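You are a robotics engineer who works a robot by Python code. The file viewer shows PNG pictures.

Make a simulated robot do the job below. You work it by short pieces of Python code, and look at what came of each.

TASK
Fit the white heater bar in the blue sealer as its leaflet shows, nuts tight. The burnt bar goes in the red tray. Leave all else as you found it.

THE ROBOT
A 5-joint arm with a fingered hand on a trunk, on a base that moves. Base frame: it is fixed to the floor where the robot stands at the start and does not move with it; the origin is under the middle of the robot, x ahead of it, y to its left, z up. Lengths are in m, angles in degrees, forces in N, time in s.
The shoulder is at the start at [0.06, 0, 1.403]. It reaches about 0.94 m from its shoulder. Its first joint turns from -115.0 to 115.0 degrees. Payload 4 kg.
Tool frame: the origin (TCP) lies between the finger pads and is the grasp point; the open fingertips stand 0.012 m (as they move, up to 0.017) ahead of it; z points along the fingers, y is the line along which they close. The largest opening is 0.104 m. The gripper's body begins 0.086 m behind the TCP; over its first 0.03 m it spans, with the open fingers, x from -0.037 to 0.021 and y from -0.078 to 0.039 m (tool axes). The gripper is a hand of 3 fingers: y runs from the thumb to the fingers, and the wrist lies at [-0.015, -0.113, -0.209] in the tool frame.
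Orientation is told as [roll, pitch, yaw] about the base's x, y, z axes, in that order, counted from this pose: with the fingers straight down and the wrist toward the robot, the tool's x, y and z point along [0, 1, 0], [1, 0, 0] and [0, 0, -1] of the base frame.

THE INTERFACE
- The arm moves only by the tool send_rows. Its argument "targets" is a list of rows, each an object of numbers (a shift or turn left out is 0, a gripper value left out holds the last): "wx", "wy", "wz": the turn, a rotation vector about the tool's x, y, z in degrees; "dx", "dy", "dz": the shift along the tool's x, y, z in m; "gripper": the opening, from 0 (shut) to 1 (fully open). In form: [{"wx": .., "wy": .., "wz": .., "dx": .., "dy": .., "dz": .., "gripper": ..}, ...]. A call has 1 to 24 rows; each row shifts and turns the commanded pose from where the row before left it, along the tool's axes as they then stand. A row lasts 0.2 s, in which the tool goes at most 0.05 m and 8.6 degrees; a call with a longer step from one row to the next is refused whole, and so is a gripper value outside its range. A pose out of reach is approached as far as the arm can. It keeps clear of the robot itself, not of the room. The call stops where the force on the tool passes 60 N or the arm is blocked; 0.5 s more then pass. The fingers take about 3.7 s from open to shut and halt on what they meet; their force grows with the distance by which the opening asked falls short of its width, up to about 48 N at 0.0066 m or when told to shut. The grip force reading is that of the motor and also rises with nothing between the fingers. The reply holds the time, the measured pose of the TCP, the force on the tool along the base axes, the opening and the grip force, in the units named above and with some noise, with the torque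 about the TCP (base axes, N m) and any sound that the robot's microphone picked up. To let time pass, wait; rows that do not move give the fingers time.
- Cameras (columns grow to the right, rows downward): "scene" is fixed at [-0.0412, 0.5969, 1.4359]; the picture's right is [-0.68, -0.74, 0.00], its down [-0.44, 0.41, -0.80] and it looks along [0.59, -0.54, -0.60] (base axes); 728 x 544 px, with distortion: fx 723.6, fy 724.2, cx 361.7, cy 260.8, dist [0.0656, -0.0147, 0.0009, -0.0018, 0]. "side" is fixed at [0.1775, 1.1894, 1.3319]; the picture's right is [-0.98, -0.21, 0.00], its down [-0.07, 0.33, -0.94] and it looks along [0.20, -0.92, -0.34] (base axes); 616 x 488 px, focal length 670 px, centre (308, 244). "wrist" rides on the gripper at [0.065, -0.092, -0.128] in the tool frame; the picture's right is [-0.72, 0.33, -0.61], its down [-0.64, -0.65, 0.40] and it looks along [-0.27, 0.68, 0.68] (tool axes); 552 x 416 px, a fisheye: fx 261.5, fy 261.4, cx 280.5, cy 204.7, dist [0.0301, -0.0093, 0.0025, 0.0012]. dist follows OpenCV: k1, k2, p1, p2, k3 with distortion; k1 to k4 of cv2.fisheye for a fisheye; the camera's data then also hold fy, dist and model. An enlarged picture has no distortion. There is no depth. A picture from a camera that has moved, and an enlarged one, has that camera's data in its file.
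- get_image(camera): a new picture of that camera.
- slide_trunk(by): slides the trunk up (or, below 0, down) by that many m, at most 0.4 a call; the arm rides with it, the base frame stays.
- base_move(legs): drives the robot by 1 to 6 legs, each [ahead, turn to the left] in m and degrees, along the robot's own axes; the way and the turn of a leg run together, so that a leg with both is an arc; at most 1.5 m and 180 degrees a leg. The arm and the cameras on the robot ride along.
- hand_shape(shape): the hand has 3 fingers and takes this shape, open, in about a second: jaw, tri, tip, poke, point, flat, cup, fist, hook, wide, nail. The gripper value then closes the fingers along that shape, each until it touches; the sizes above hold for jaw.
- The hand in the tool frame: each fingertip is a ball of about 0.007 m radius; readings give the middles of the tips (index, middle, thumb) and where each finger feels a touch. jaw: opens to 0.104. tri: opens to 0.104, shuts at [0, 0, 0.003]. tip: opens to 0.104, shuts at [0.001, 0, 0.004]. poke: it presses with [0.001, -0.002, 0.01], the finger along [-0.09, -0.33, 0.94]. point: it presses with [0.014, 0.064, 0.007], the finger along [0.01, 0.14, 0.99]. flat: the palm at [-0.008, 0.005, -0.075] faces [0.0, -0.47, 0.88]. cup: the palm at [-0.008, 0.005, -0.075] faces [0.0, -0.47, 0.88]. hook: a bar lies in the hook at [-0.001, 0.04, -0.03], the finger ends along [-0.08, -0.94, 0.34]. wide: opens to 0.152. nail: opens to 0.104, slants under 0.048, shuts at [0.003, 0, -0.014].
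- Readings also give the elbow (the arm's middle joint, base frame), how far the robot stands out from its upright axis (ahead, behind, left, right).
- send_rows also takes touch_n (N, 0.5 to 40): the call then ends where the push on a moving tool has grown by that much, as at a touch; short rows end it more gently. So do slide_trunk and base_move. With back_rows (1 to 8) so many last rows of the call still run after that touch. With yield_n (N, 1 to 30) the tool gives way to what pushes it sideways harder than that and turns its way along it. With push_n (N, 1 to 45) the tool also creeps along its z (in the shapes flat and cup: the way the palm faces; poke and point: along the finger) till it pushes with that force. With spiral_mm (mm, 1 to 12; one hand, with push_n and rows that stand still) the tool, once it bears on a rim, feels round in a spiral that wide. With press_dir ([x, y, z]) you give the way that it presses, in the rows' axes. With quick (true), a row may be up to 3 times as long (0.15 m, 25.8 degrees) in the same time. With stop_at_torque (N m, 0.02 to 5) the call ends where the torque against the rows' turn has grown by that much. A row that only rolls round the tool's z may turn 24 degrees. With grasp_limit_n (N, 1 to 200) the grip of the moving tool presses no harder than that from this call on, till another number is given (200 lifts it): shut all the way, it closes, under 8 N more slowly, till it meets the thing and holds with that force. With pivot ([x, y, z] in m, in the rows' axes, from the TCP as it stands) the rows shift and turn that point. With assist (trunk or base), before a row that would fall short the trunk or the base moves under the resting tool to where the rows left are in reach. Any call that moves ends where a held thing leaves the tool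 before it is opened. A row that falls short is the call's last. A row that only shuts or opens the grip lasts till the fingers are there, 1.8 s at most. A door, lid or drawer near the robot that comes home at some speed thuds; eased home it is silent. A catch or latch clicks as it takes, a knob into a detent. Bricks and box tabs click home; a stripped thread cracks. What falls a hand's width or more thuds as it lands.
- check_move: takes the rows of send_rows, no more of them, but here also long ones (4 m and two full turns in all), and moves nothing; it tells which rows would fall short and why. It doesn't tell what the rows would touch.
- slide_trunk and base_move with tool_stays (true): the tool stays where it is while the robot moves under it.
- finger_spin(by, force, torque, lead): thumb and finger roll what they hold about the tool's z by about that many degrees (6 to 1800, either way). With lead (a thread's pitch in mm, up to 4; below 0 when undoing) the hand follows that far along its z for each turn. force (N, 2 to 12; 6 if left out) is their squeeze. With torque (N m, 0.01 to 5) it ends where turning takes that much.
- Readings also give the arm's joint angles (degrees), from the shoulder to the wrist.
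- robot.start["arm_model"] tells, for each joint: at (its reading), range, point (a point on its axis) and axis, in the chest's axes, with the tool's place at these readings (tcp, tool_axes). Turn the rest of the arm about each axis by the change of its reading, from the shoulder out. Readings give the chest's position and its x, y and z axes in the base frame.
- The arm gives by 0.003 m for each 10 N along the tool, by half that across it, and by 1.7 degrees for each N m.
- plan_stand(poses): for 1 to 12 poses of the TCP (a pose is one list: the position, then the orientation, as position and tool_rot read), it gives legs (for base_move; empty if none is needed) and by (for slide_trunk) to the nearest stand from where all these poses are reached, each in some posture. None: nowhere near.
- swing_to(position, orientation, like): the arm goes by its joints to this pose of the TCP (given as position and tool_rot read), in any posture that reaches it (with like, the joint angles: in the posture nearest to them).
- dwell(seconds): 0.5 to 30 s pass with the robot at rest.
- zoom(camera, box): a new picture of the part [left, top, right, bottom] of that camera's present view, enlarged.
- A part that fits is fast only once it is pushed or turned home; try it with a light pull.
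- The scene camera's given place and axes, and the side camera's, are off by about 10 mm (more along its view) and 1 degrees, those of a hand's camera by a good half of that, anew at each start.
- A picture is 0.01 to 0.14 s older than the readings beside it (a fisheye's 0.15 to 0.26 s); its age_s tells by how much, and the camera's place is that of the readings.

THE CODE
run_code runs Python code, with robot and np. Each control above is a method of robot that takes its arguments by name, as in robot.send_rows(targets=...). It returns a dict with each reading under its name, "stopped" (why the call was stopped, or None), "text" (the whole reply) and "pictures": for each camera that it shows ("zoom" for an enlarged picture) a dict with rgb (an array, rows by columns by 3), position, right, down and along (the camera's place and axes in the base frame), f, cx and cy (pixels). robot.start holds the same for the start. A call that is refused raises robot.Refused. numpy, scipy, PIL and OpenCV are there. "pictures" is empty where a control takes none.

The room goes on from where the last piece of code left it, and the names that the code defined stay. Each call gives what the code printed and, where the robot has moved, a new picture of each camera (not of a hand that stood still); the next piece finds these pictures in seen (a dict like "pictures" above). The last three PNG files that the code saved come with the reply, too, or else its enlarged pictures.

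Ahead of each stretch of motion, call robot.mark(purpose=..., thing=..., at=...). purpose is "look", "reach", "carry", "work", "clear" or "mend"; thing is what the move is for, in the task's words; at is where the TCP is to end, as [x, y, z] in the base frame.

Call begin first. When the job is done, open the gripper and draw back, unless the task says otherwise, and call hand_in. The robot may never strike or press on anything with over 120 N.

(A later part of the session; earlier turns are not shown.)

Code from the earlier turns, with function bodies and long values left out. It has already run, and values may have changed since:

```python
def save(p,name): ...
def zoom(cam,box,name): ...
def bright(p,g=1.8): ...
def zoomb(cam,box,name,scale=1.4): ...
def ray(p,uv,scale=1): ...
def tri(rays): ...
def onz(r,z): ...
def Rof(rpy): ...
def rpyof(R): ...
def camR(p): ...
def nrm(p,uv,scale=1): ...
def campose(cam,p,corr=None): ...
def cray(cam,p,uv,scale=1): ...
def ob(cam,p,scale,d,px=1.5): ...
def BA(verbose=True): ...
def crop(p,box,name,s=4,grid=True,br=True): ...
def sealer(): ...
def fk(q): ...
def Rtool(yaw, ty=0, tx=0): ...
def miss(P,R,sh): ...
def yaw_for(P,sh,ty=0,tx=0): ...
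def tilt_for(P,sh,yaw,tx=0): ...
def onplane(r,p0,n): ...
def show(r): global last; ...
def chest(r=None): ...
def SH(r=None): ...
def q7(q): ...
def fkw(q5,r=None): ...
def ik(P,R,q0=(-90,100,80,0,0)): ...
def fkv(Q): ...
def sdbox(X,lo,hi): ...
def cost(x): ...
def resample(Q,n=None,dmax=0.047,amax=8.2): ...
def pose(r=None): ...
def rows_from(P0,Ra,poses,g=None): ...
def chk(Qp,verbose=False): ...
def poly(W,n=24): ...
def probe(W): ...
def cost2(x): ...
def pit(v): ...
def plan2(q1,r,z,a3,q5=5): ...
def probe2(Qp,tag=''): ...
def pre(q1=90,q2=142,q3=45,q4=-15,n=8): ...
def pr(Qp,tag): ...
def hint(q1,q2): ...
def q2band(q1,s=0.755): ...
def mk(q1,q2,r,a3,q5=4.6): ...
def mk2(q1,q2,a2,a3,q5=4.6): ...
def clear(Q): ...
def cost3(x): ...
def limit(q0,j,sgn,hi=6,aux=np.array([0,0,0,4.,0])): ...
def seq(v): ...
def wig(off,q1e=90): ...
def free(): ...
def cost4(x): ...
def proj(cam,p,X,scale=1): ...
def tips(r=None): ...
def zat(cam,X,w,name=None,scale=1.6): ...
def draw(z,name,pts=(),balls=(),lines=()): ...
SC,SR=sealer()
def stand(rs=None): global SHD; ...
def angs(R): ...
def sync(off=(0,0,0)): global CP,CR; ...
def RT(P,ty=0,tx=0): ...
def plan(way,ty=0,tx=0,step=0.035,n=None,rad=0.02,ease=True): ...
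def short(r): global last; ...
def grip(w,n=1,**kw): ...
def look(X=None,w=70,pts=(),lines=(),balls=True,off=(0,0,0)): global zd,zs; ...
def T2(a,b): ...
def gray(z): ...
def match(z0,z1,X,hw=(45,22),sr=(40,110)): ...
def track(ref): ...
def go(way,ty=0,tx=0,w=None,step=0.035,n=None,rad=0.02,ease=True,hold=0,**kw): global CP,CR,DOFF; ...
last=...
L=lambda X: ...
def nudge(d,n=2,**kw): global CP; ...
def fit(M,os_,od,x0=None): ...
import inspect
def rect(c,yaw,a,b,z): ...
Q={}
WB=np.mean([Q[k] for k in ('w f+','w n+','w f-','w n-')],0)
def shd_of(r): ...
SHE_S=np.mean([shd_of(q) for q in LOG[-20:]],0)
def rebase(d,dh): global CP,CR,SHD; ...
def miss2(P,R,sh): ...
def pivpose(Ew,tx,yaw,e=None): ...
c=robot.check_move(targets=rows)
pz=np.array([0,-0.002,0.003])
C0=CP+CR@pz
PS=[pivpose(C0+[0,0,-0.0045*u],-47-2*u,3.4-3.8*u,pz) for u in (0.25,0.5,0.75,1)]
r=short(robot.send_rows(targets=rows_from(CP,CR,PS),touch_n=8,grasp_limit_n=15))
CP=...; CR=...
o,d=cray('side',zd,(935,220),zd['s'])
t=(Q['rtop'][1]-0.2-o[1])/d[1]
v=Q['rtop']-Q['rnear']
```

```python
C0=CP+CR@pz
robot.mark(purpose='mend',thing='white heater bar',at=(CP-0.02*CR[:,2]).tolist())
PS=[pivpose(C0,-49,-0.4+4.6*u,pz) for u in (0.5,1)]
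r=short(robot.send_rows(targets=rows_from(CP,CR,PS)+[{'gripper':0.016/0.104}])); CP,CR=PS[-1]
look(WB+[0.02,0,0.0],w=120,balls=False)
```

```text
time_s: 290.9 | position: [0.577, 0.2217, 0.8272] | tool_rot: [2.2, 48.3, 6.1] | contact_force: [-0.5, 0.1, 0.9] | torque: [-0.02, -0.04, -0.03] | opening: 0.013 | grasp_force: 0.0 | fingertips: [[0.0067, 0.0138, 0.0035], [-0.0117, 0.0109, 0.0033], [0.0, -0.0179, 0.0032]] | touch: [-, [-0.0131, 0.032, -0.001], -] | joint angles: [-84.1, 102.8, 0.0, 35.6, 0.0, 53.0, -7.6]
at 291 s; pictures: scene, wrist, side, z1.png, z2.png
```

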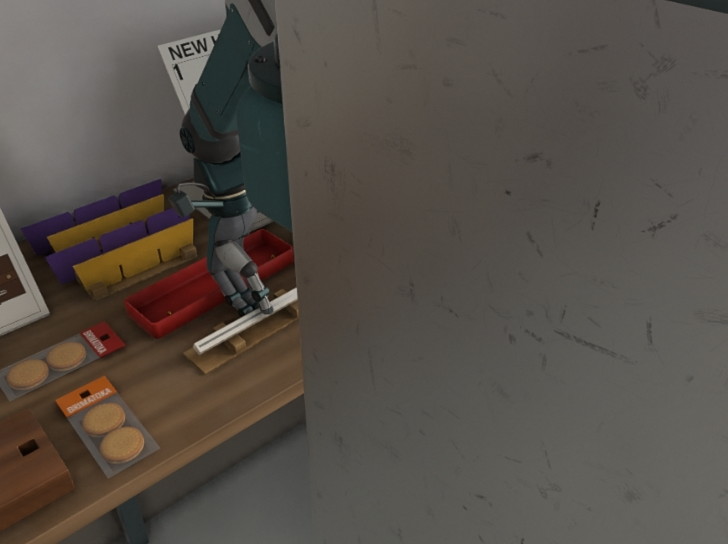

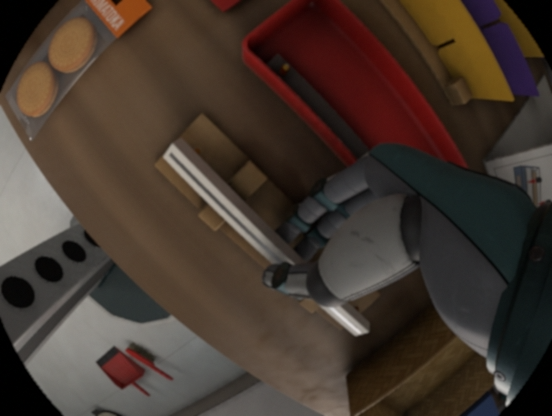

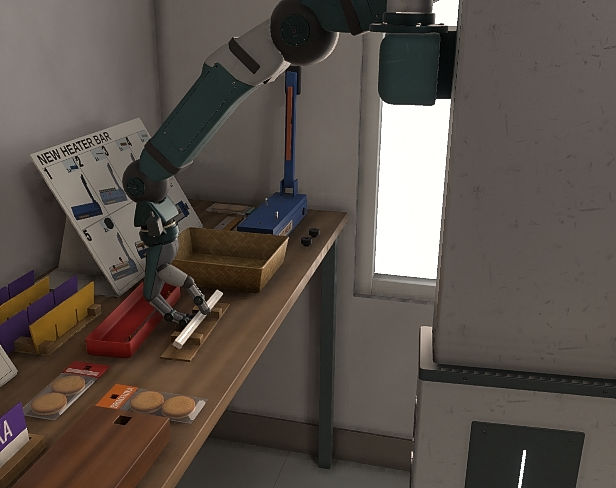

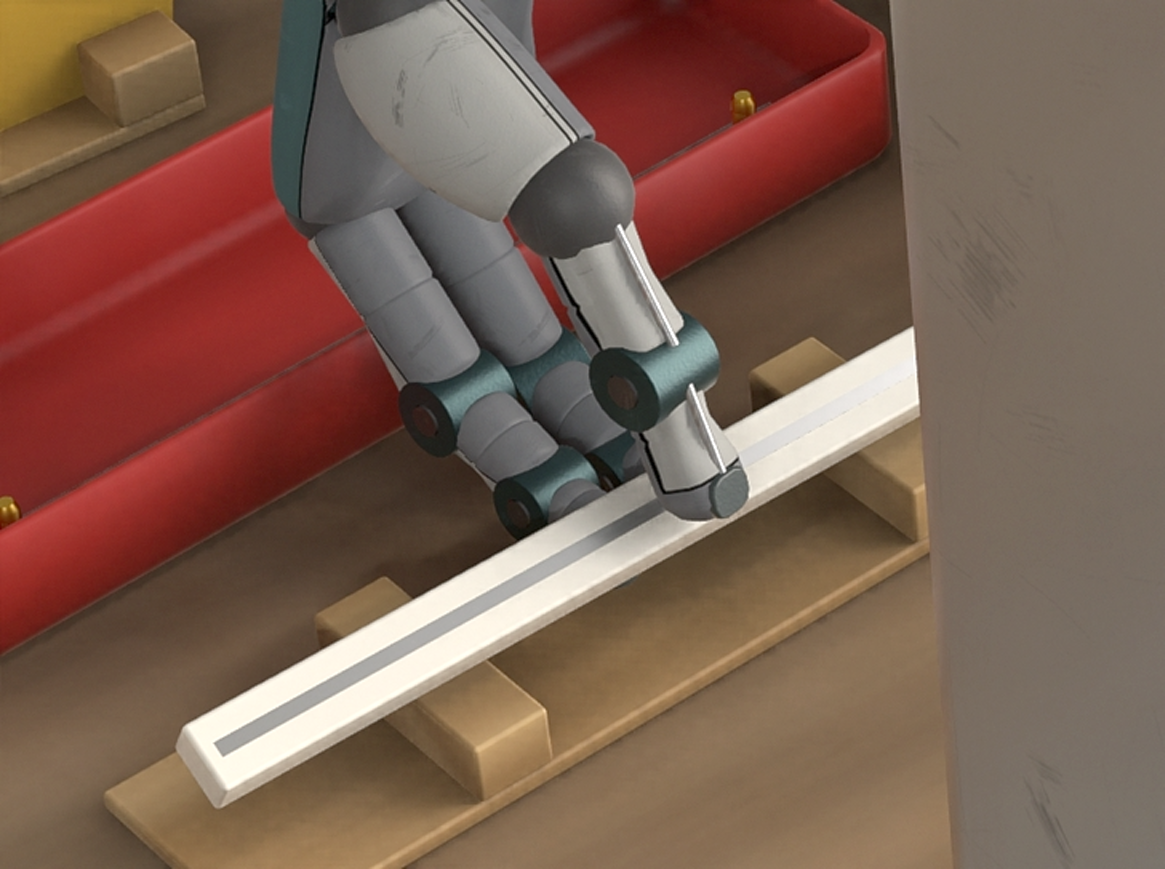

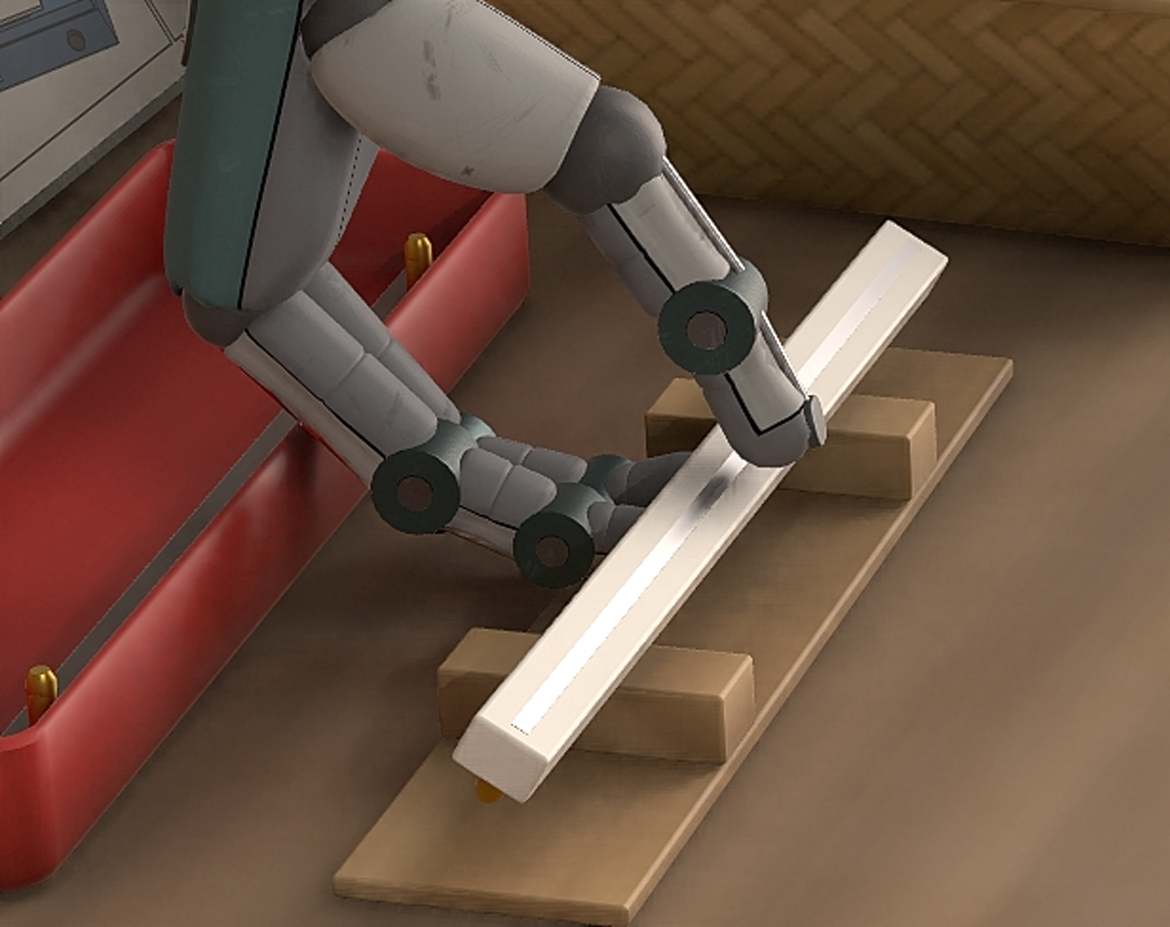

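```python
from scipy.interpolate import PchipInterpolator
fp=np.array([0,0.013,0.0035]); A0=CP+CR@fp; print(A0)
K=np.array([np.r_[A0,-49,4.2],np.r_[A0+[0.016,0,0.006],-44,3.9],np.r_[A0+[0.012,0,0.017],-22,2.5],np.r_[A0+[0.0075,0.0003,0.019],0,1.1]])
ip=PchipInterpolator([0,5,9,13],K)
PS=[pivpose(ip(t)[:3],ip(t)[3],ip(t)[4],fp) for t in range(1,14)]
rows=rows_from(CP,CR,PS)
for q in rows[6:]: q['gripper']=0.026/0.104
print(PS[-1][0],angs(PS[-1][1]))
c=robot.check_move(targets=rows); assert 'every row is in reach' in c['text'],c['text']
robot.mark(purpose='mend',thing='white heater bar',at=PS[-1][0].tolist())
r=short(robot.send_rows(targets=rows))
if not r['stopped']: CP,CR=PS[-1]
print(pose()[0]-CP,np.array(angs(pose()[1]))-angs(CR))
look(WB+[0.0,0,0.0],w=115,balls=True,off=(0.0005,0.001,-0.001))
```

```text
[0.5826 0.2237 0.8148]
[0.5771 0.2239 0.8373] (np.float64(1.1), np.float64(3.1961372948421864), np.float64(-0.0))
Traceback (most recent call last):
  File "code113", line 9, in <module>
    c=robot.check_move(targets=rows); assert 'every row is in reach' in c['text'],c['text']
                                             ^^^^^^^^^^^^^^^^^^^^^^^^^^^^^^^^^^^^
AssertionError: would fall short: row 1 (row 1: the arm would meet the robot's body; short by 0.005 m and 0.0 degrees; another posture of the arm reaches the last pose; with assist the robot looks for a place from which the rows are in reach)
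fingertips at the last pose, as now bent (base frame): [[0.591, 0.23, 0.834], [0.589, 0.211, 0.837], [0.56, 0.223, 0.835]]
at 291 s; pictures: scene, wrist, side
```

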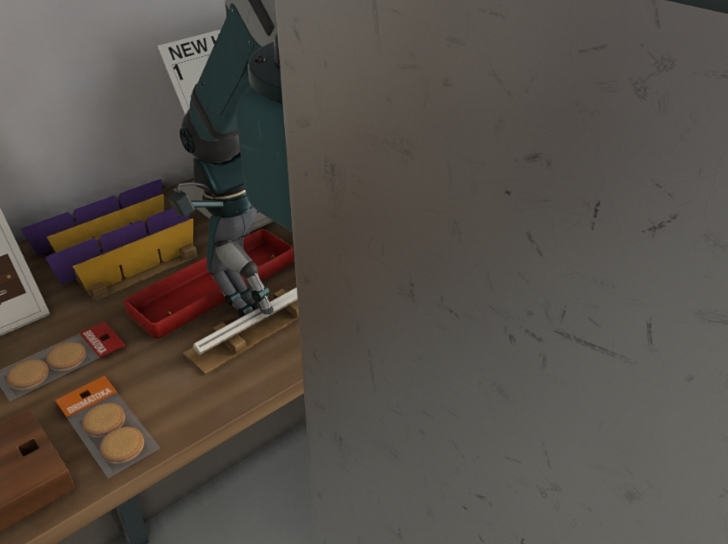

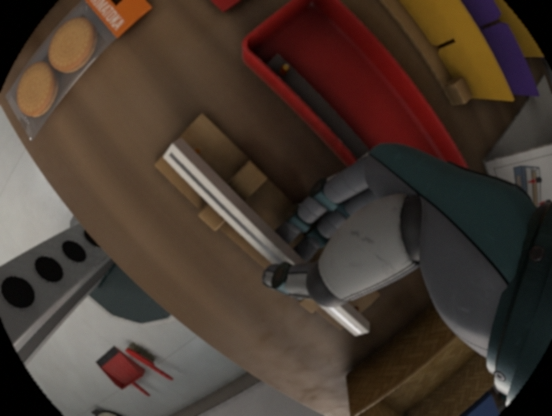

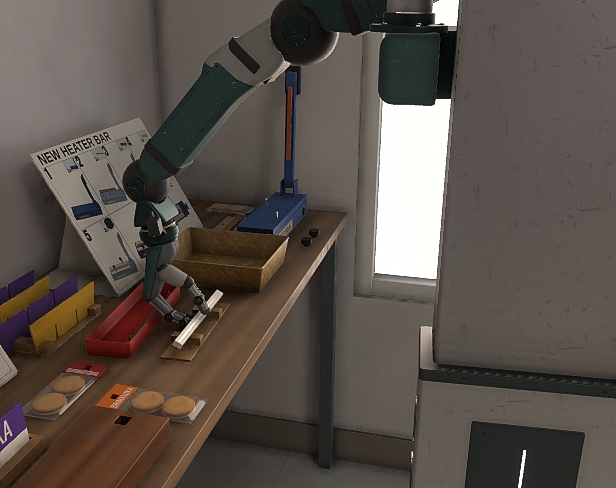

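```python
K=np.array([np.r_[A0,-49,4.2],np.r_[A0+[0.016,0,0.006],-41,3.9],np.r_[A0+[0.012,0,0.017],-20,2.5],np.r_[A0+[0.0075,0.0003,0.019],0,1.1]])
ip0=PchipInterpolator([0,5,9,13],K)
def ip(t):
    v=ip0(t).copy()
    if t<5: v[3]=-49+8*t/5
    return v
PS=[pivpose(ip(t)[:3],ip(t)[3],ip(t)[4],fp) for t in range(1,14)]
rows=rows_from(CP,CR,PS)
for q in rows[5:]: q['gripper']=0.026/0.104
for (P,R) in PS[:7]: print((P+R@[0,-0.018,0.003]).round(4),ik(P,R,q0=(-84,100,40,50,-7))[0].round(1))
c=robot.check_move(targets=rows); assert 'every row is in reach' in c['text'],c['text']
robot.mark(purpose='mend',thing='white heater bar',at=PS[-1][0].tolist())
r=short(robot.send_rows(targets=rows))
if not r['stopped']: CP,CR=PS[-1]
print(pose()[0]-CP,np.array(angs(pose()[1]))-angs(CR))
look(WB+[0.0,0,0.0],w=115,balls=True,off=(0.0005,0.001,-0.001))
```

```text
[0.5673 0.2216 0.8385] [-84.1 103.1  34.9  52.5  -7.3]
[0.5711 0.2217 0.8389] [-84.1 101.5  37.6  49.7  -7.2]
[0.5738 0.2218 0.8396] [-84.1  99.8  40.8  46.6  -7.1]
[0.5754 0.2218 0.8405] [-84.2  98.   44.3  43.3  -7. ]
[0.5756 0.2219 0.8415] [-84.1  96.1  48.1  39.8  -6.9]
[0.5739 0.2221 0.8425] [-84.1  92.4  56.2  31.7  -6.7]
[0.5711 0.2223 0.8435] [-84.1  88.2  65.7  20.8  -6.4]
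time_s: 294.1 | position: [0.578, 0.2236, 0.84] | tool_rot: [-3.3, -0.9, 1.1] | contact_force: [-0.2, 0.4, -0.4] | torque: [-0.02, 0.02, 0.02] | opening: 0.0246 | grasp_force: 0.1 | fingertips: [[0.0065, 0.0198, 0.004], [-0.0097, 0.0206, 0.0049], [-0.0003, -0.021, 0.0027]] | joint angles: [-84.1, 84.2, 0.0, 94.3, 0.0, -36.5, -5.4]
[ 0.0009 -0.0003  0.0027] [-0.0519  0.1035  0.9015]
at 294 s; pictures: scene, wrist, side, z1.png, z2.png
```

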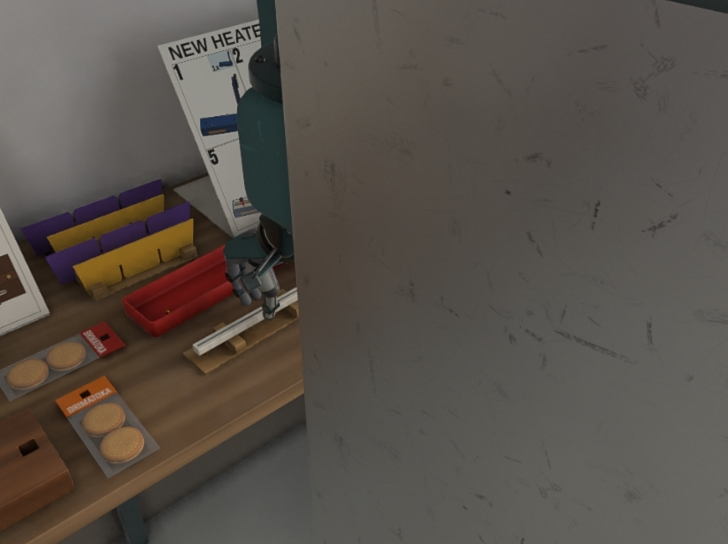

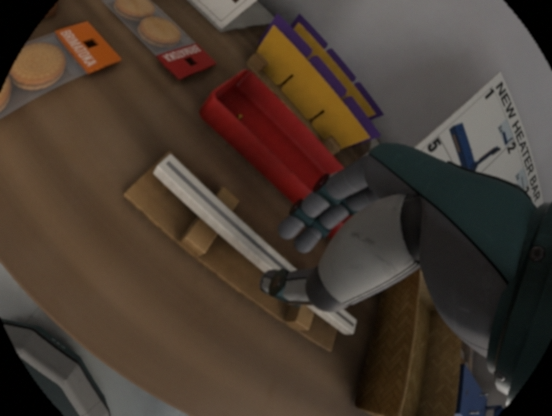

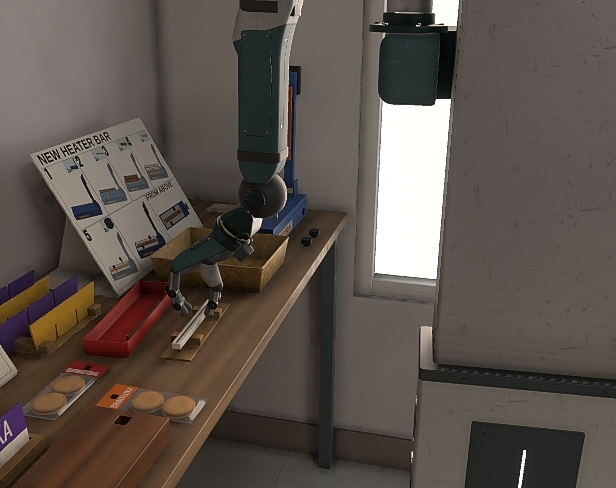

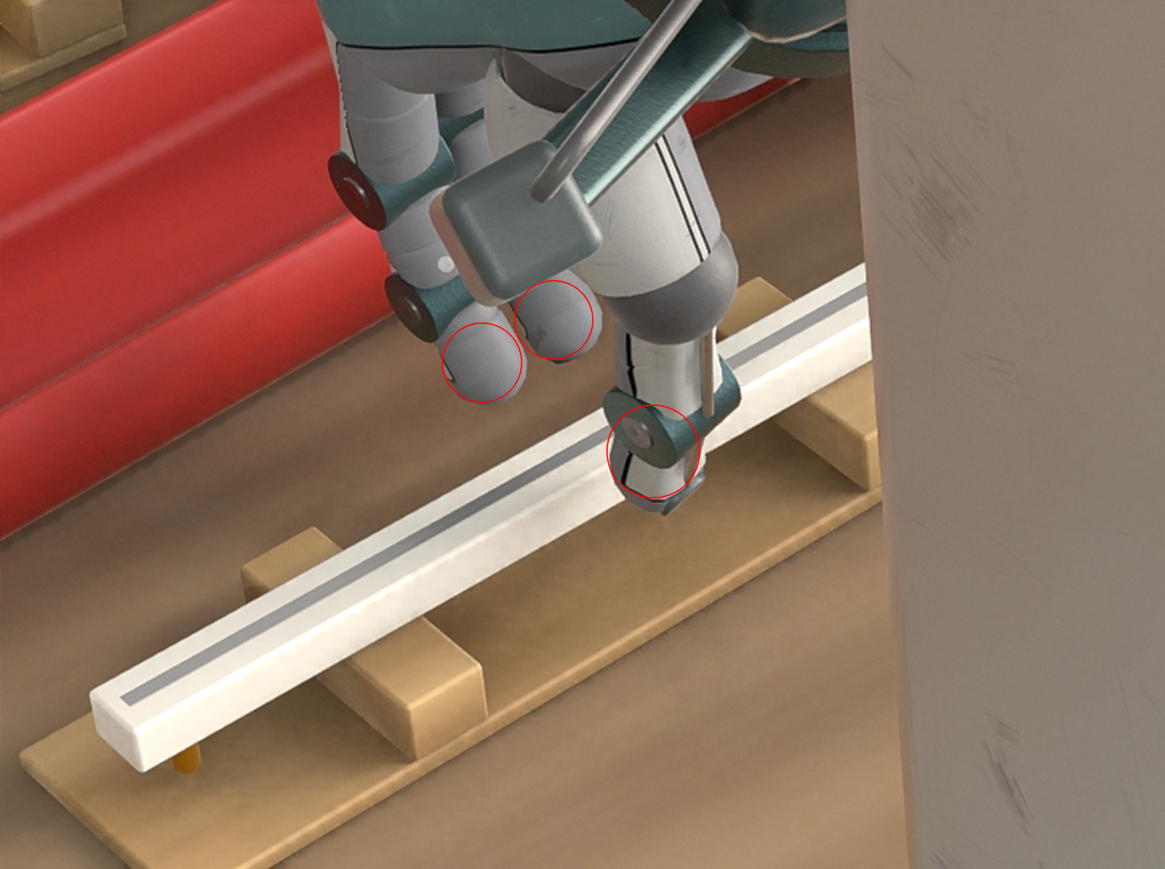

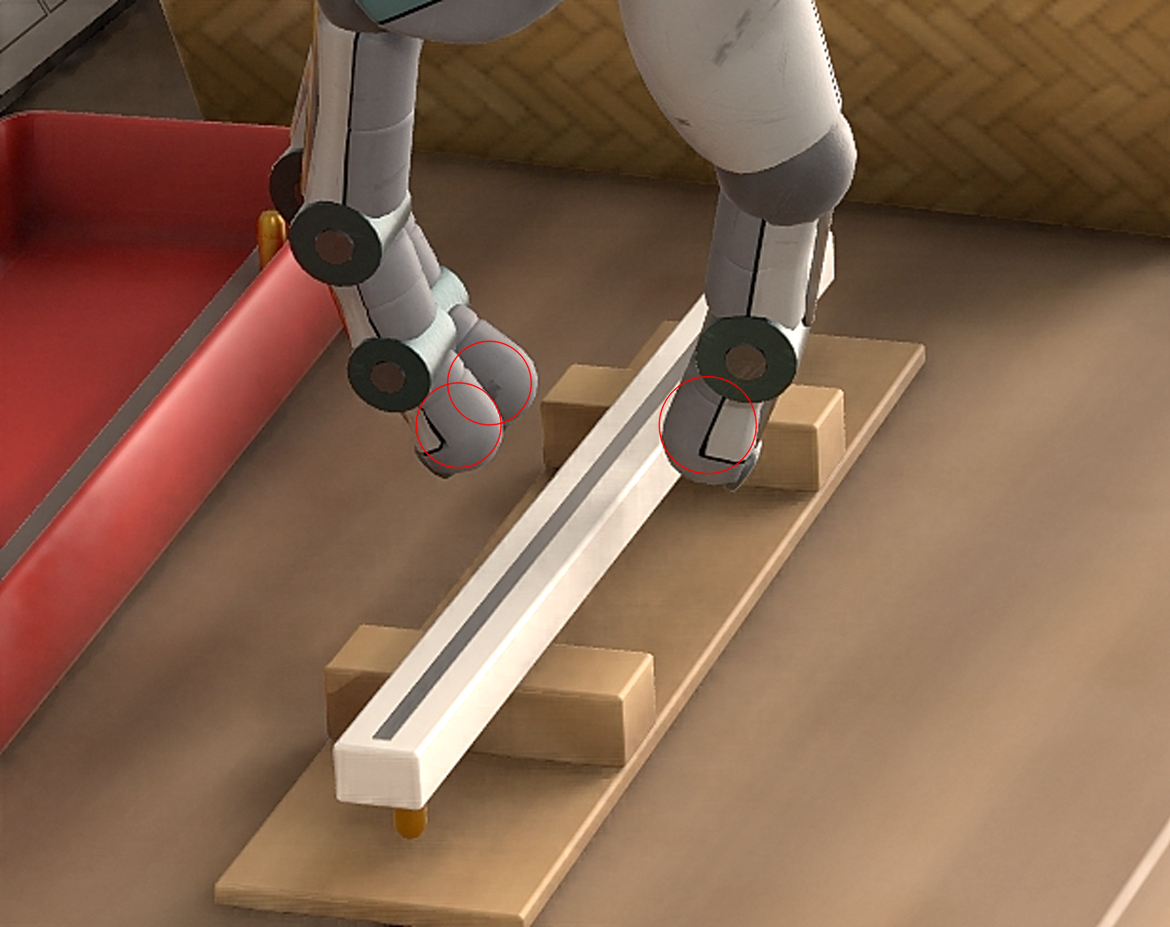

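```python
for n_,a,b in [('f+',(90,692),(334,745)),('n+',(134,728),(418,754)),('n+b',(141,773),(419,809)),('ix',(486,364),(461,427)),('md',(561,319),(495,380)),('th',(656,460),(711,437))]:
    t=T2(a,b); Q['s'+n_]=t[0]; print(n_,t[0],round(t[1]*1000,2))
m=onz(cray('side',zd,(834,280),zd['s']),Q['sn+b'][2]); print(m)
d_=Q['sn+b']-m; YW=np.degrees(np.arctan2(-d_[0],d_[1])); print(YW)
WB2=(Q['sf+']+Q['sn+'])/2+0.0997*np.array([np.sin(np.radians(YW)),-1,0]); print(WB2)
print(tips()-WB2); print([Q['s'+k]-WB2 for k in ('ix','md','th')])
```

```text
f+ [0.5816 0.3229 0.8257] 0.11
n+ [0.5684 0.3224 0.826 ] 0.33
n+b [0.5685 0.3227 0.8163] 0.04
ix [0.5982 0.2304 0.8341] 0.02
md [0.5988 0.2138 0.8348] 0.05
th [0.5573 0.2234 0.8337] 0.18
[0.571  0.1243 0.8163]
0.7429679969528858
[0.5763 0.2229 0.8259]
[[ 0.0214  0.0073  0.0101]
 [ 0.0225 -0.0089  0.0101]
 [-0.0193 -0.0002  0.0111]]
[array([0.0218, 0.0075, 0.0083]), array([ 0.0225, -0.0092,  0.009 ]), array([-0.019 ,  0.0005,  0.0079])]
at 294 s; pictures: none, as the robot has not moved
```

```python
tgt=CP+[-0.0016,0,-0.0131]
robot.mark(purpose='reach',thing='white heater bar',at=tgt.tolist())
r=go([tgt],ty=3.05,tx=0,n=4,w=0.021)
print(tips()-WB2)
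r=grip(0.0,grasp_limit_n=12)
print(tips()-WB2)
look(WB+[0.0,0,0.0],w=115,balls=True,off=(0.0005,0.001,-0.001))
```

```text
time_s: 295.2 | position: [0.5765, 0.2236, 0.8247] | tool_rot: [-3.4, -0.8, 1.2] | contact_force: [0.0, -0.4, 0.2] | torque: [0.01, 0.03, 0.01] | opening: 0.0193 | grasp_force: 0.1 | fingertips: [[0.006, 0.0179, 0.004], [-0.0109, 0.0176, 0.0038], [-0.0001, -0.0192, 0.0025]] | joint angles: [-84.1, 86.5, 0.0, 92.2, 0.0, -36.5, -5.3]
  read-cmd [ 1.  -0.3  0.5] [0.27 0.35 0.8 ]
[[ 0.018   0.0068 -0.0053]
 [ 0.018  -0.0101 -0.0041]
 [-0.019   0.     -0.0039]]
time_s: 296.3 | position: [0.5765, 0.2237, 0.8248] | tool_rot: [-3.4, -0.8, 1.2] | contact_force: [0.1, -0.9, 0.1] | mean force: [-0.02, 0.19, 0.55] | torque: [-0.01, 0.02, 0.01] | opening: 0.0091 | grasp_force: 12.1 | fingertips: [[0.0067, 0.0116, 0.0035], [-0.0111, 0.0129, 0.0037], [0.0, -0.0123, 0.0025]] | touch: [[0.0063, 0.0069, 0.0038], [-0.0123, 0.0065, 0.0041], [-0.0004, -0.007, 0.0029]] | joint angles: [-84.1, 86.5, 0.0, 92.2, 0.0, -36.6, -5.3]
[[ 0.0117  0.0075 -0.0048]
 [ 0.0133 -0.0103 -0.0039]
 [-0.0121  0.0004 -0.0037]]
at 296 s; pictures: scene, wrist, side, z1.png, z2.png
```

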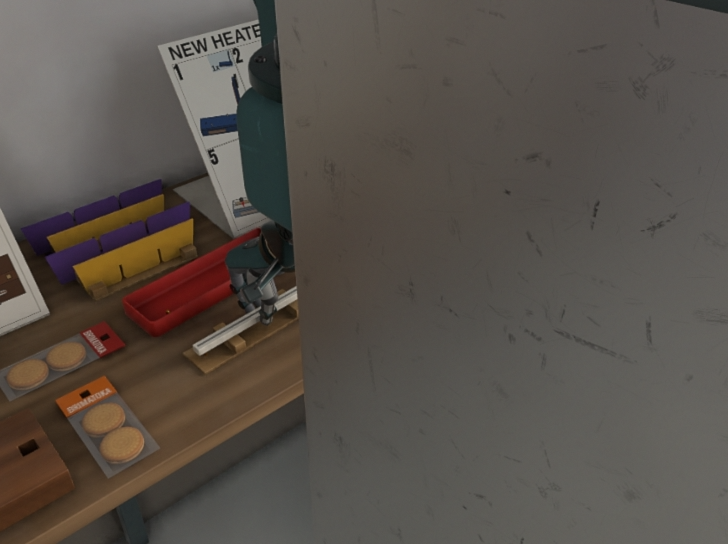

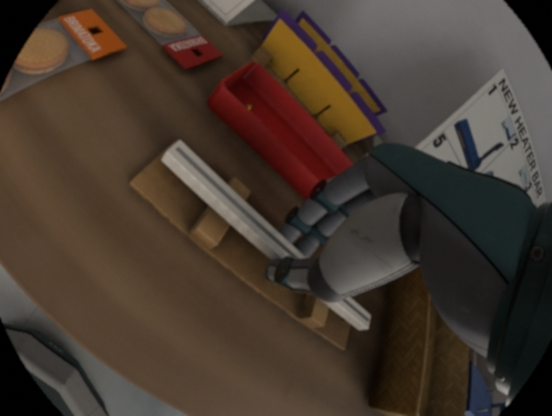

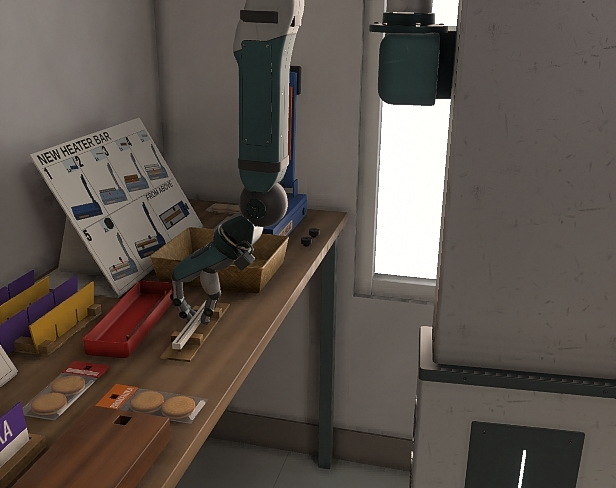

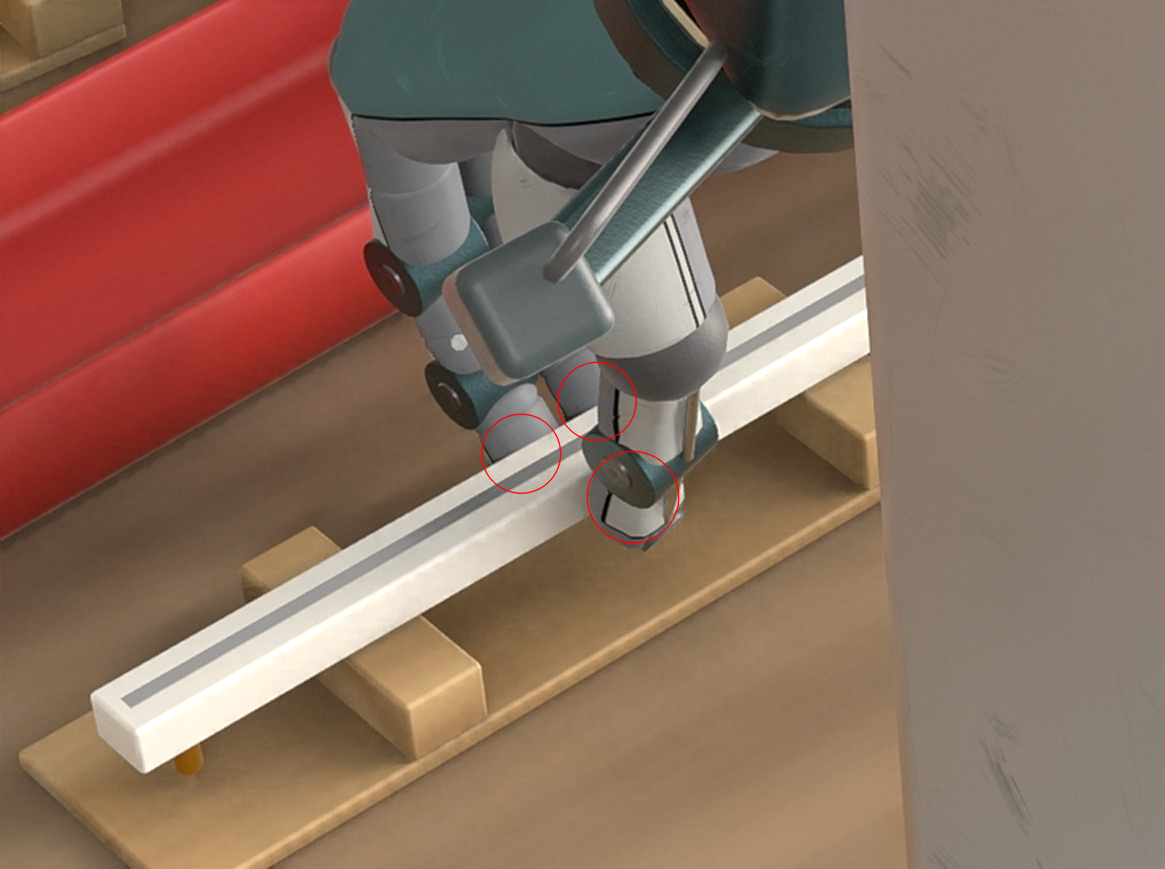

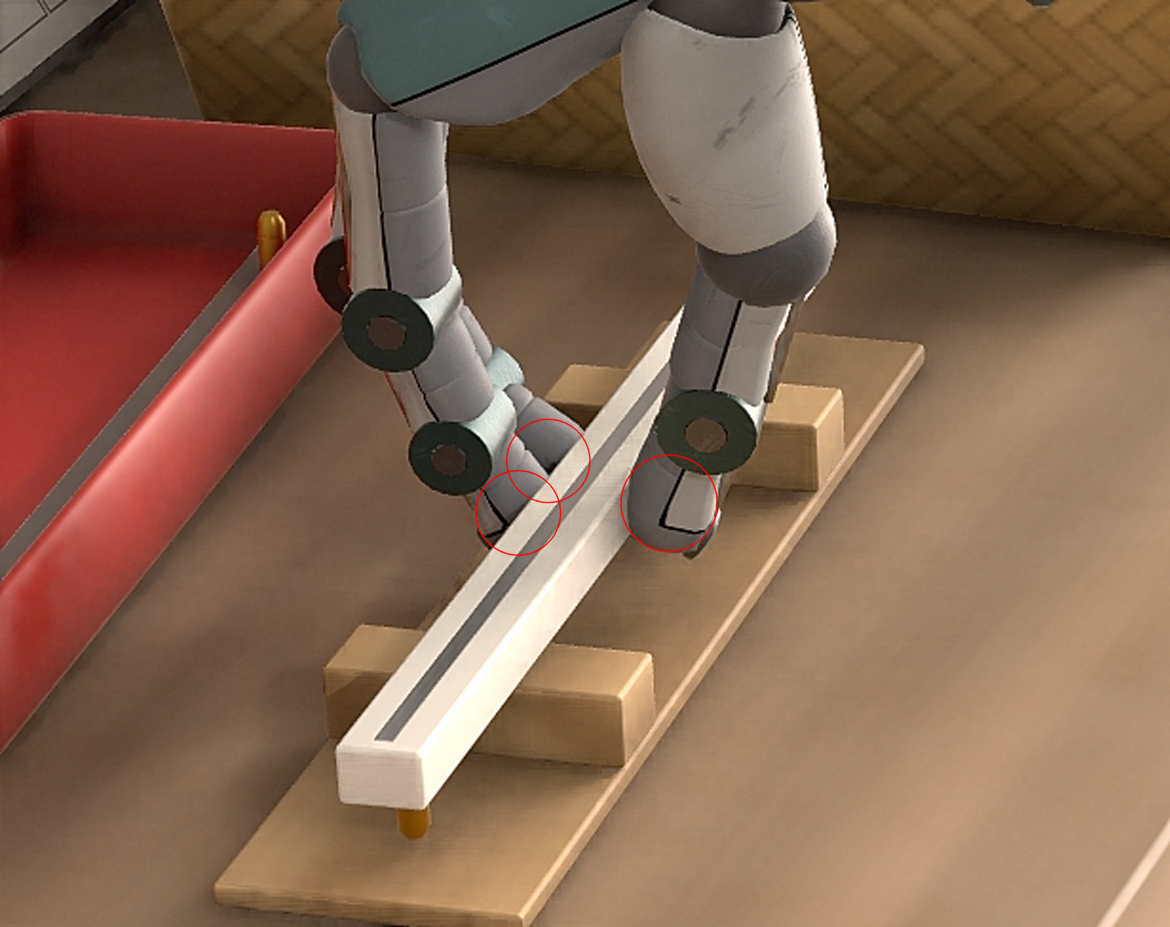

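```python
robot.mark(purpose='carry',thing='white heater bar',at=[0.5842,-0.278,0.871])
r=go([CP+[0,0,0.04],[CP[0]-0.015,CP[1]-0.006,0.918]],ty=3.05,tx=0,n=8)
look([0.57,0.223,0.905],w=130,balls=False)
```

```text
time_s: 298.2 | position: [0.5583, 0.2177, 0.9176] | tool_rot: [-3.1, -0.6, 0.1] | contact_force: [-0.4, -0.4, -1.3] | torque: [-0.03, -0.01, 0.01] | opening: 0.0089 | grasp_force: 12.1 | fingertips: [[0.0067, 0.0116, 0.0035], [-0.0121, 0.0117, 0.004], [0.0, -0.0123, 0.0025]] | touch: [[0.0055, 0.0069, 0.0042], [-0.0123, 0.0075, 0.0036], [-0.0006, -0.0066, 0.0028]] | joint angles: [-83.2, 70.5, 0.0, 109.4, 0.0, -37.5, -5.0]
  read-cmd [-2.2 -0.2 -0.4] [-0.01  0.05  0.6 ]
at 298 s; pictures: scene, wrist, side, z1.png, z2.png
```

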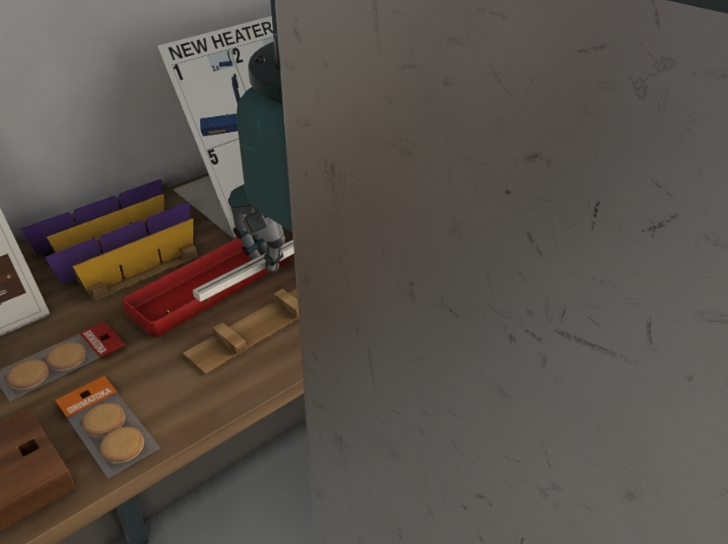

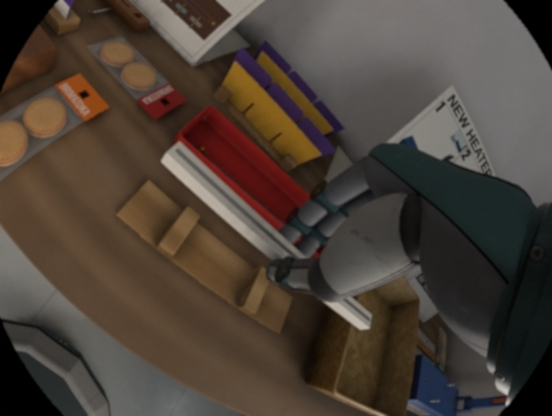

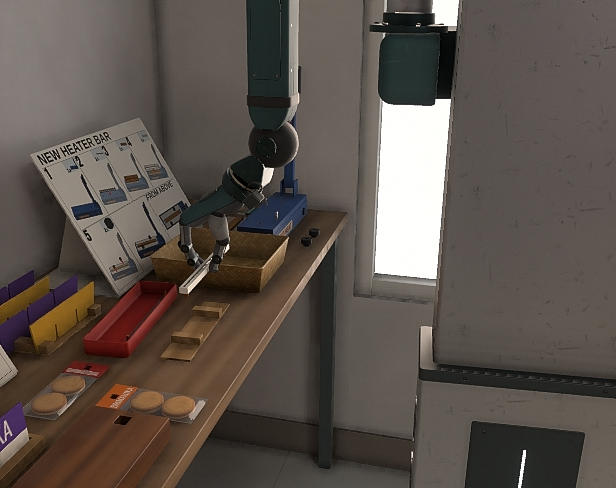

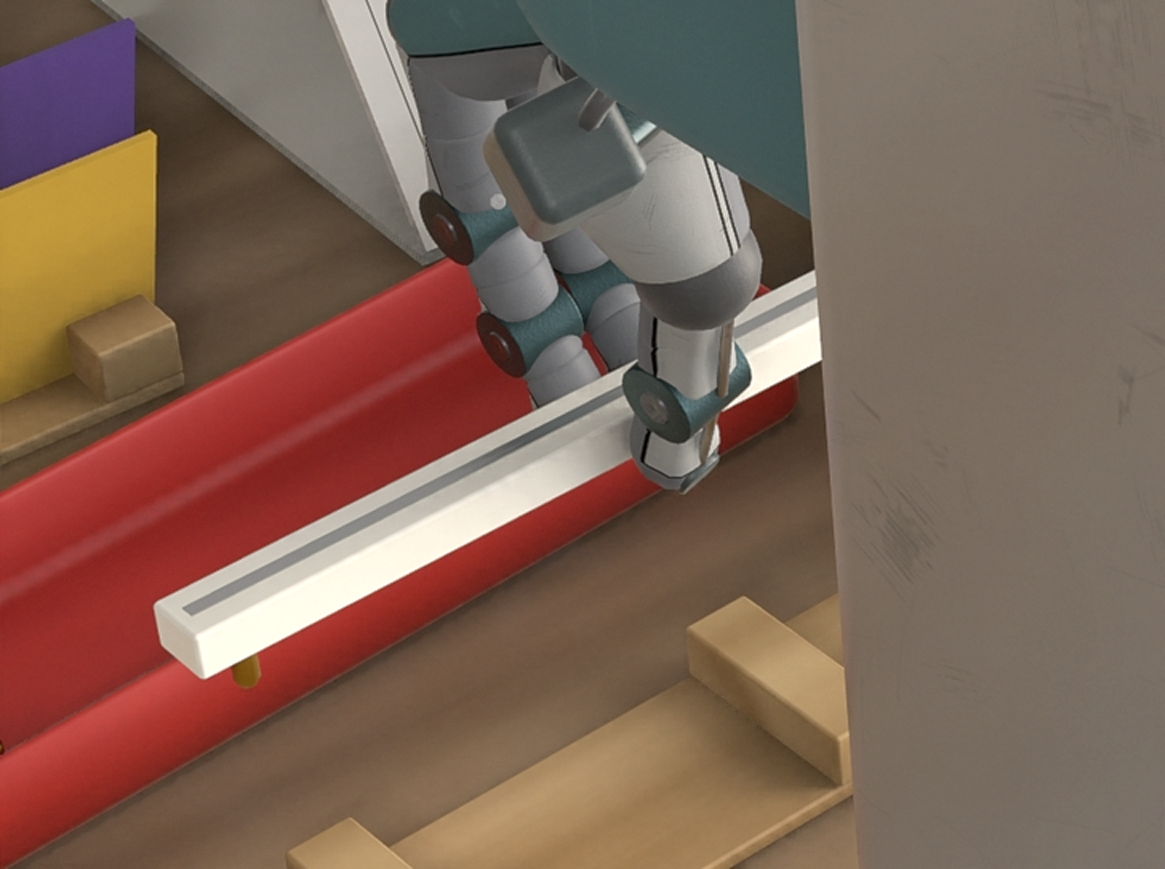

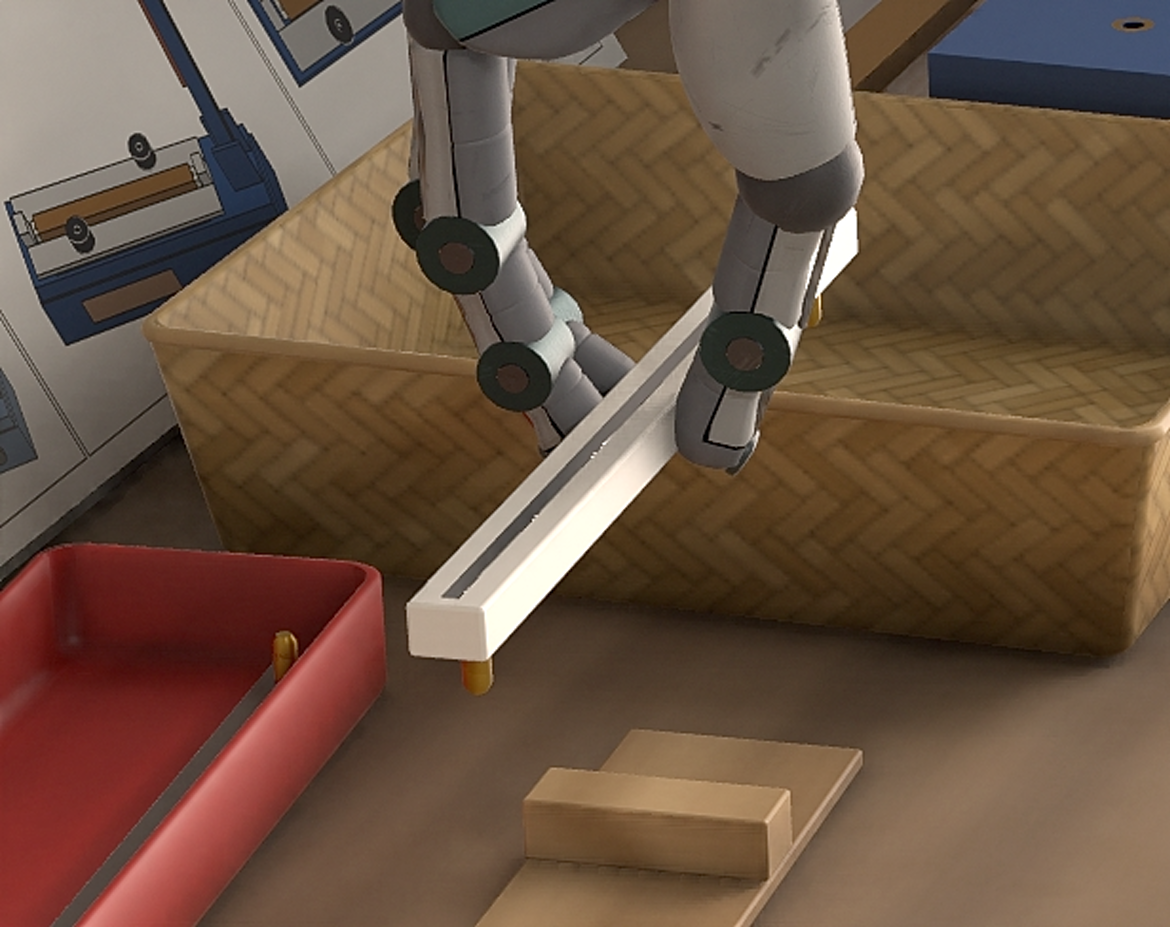

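```python
nb=T2((204,680),(487,661))[0]; o,d=cray('side',zd,(857,252),zd['s']); m=o+d*(nb[1]-0.1995-o[1])/d[1]; print(nb,m,np.degrees(np.arctan2(-(nb-m)[0],0.2)),angs(CR))
P_b,R_b=pose(); b0=np.array(last['robot x, y, heading'])
robot.mark(purpose='carry',thing='white heater bar',at=[0.5842,-0.278,0.871])
r=show(robot.base_move(legs=[[0.476,0]]))
print(pose()[0]-P_b, np.array(r['robot x, y, heading'])-b0, np.array(angs(pose()[1]))-angs(R_b), shd_of(r), SHE_S)
look(SC+np.array([0,0,0.025]),w=100,balls=False)
```

```text
[0.5527 0.3165 0.9098] [0.5547 0.117  0.9107] 0.5483190744795114 (np.float64(0.07741915841197852), np.float64(3.050000000000001), np.float64(-0.0))
time_s: 301.1 | position: [0.5819, -0.2559, 0.9188] | tool_rot: [-3.1, -0.5, 0.0] | contact_force: [0.4, -0.3, -1.3] | torque: [0.01, 0.0, 0.0] | opening: 0.0089 | grasp_force: 11.7 | shape: jaw | fingertips: [[0.0067, 0.0116, 0.0035], [-0.0121, 0.0117, 0.004], [0.0, -0.0123, 0.0025]] | touch: [[0.0056, 0.0068, 0.004], [-0.0123, 0.0067, 0.0041], [-0.0003, -0.0069, 0.0034]] | joint angles: [-83.3, 70.4, 0.0, 109.4, 0.0, -37.4, -5.0] | robot x, y, heading: [0.0935, -0.1696, -87.3] | chest position: [0.0948, -0.1728, 1.4019]
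[ 0.0236 -0.4736  0.0012] [ 0.0245 -0.4723 -0.3   ] [-0.0946  0.0001 -0.1001] [ 0.0968 -0.2333  1.4034] [ 0.0971 -0.2436  1.4032]
at 301 s; pictures: scene, wrist, side, z1.png, z2.png
```

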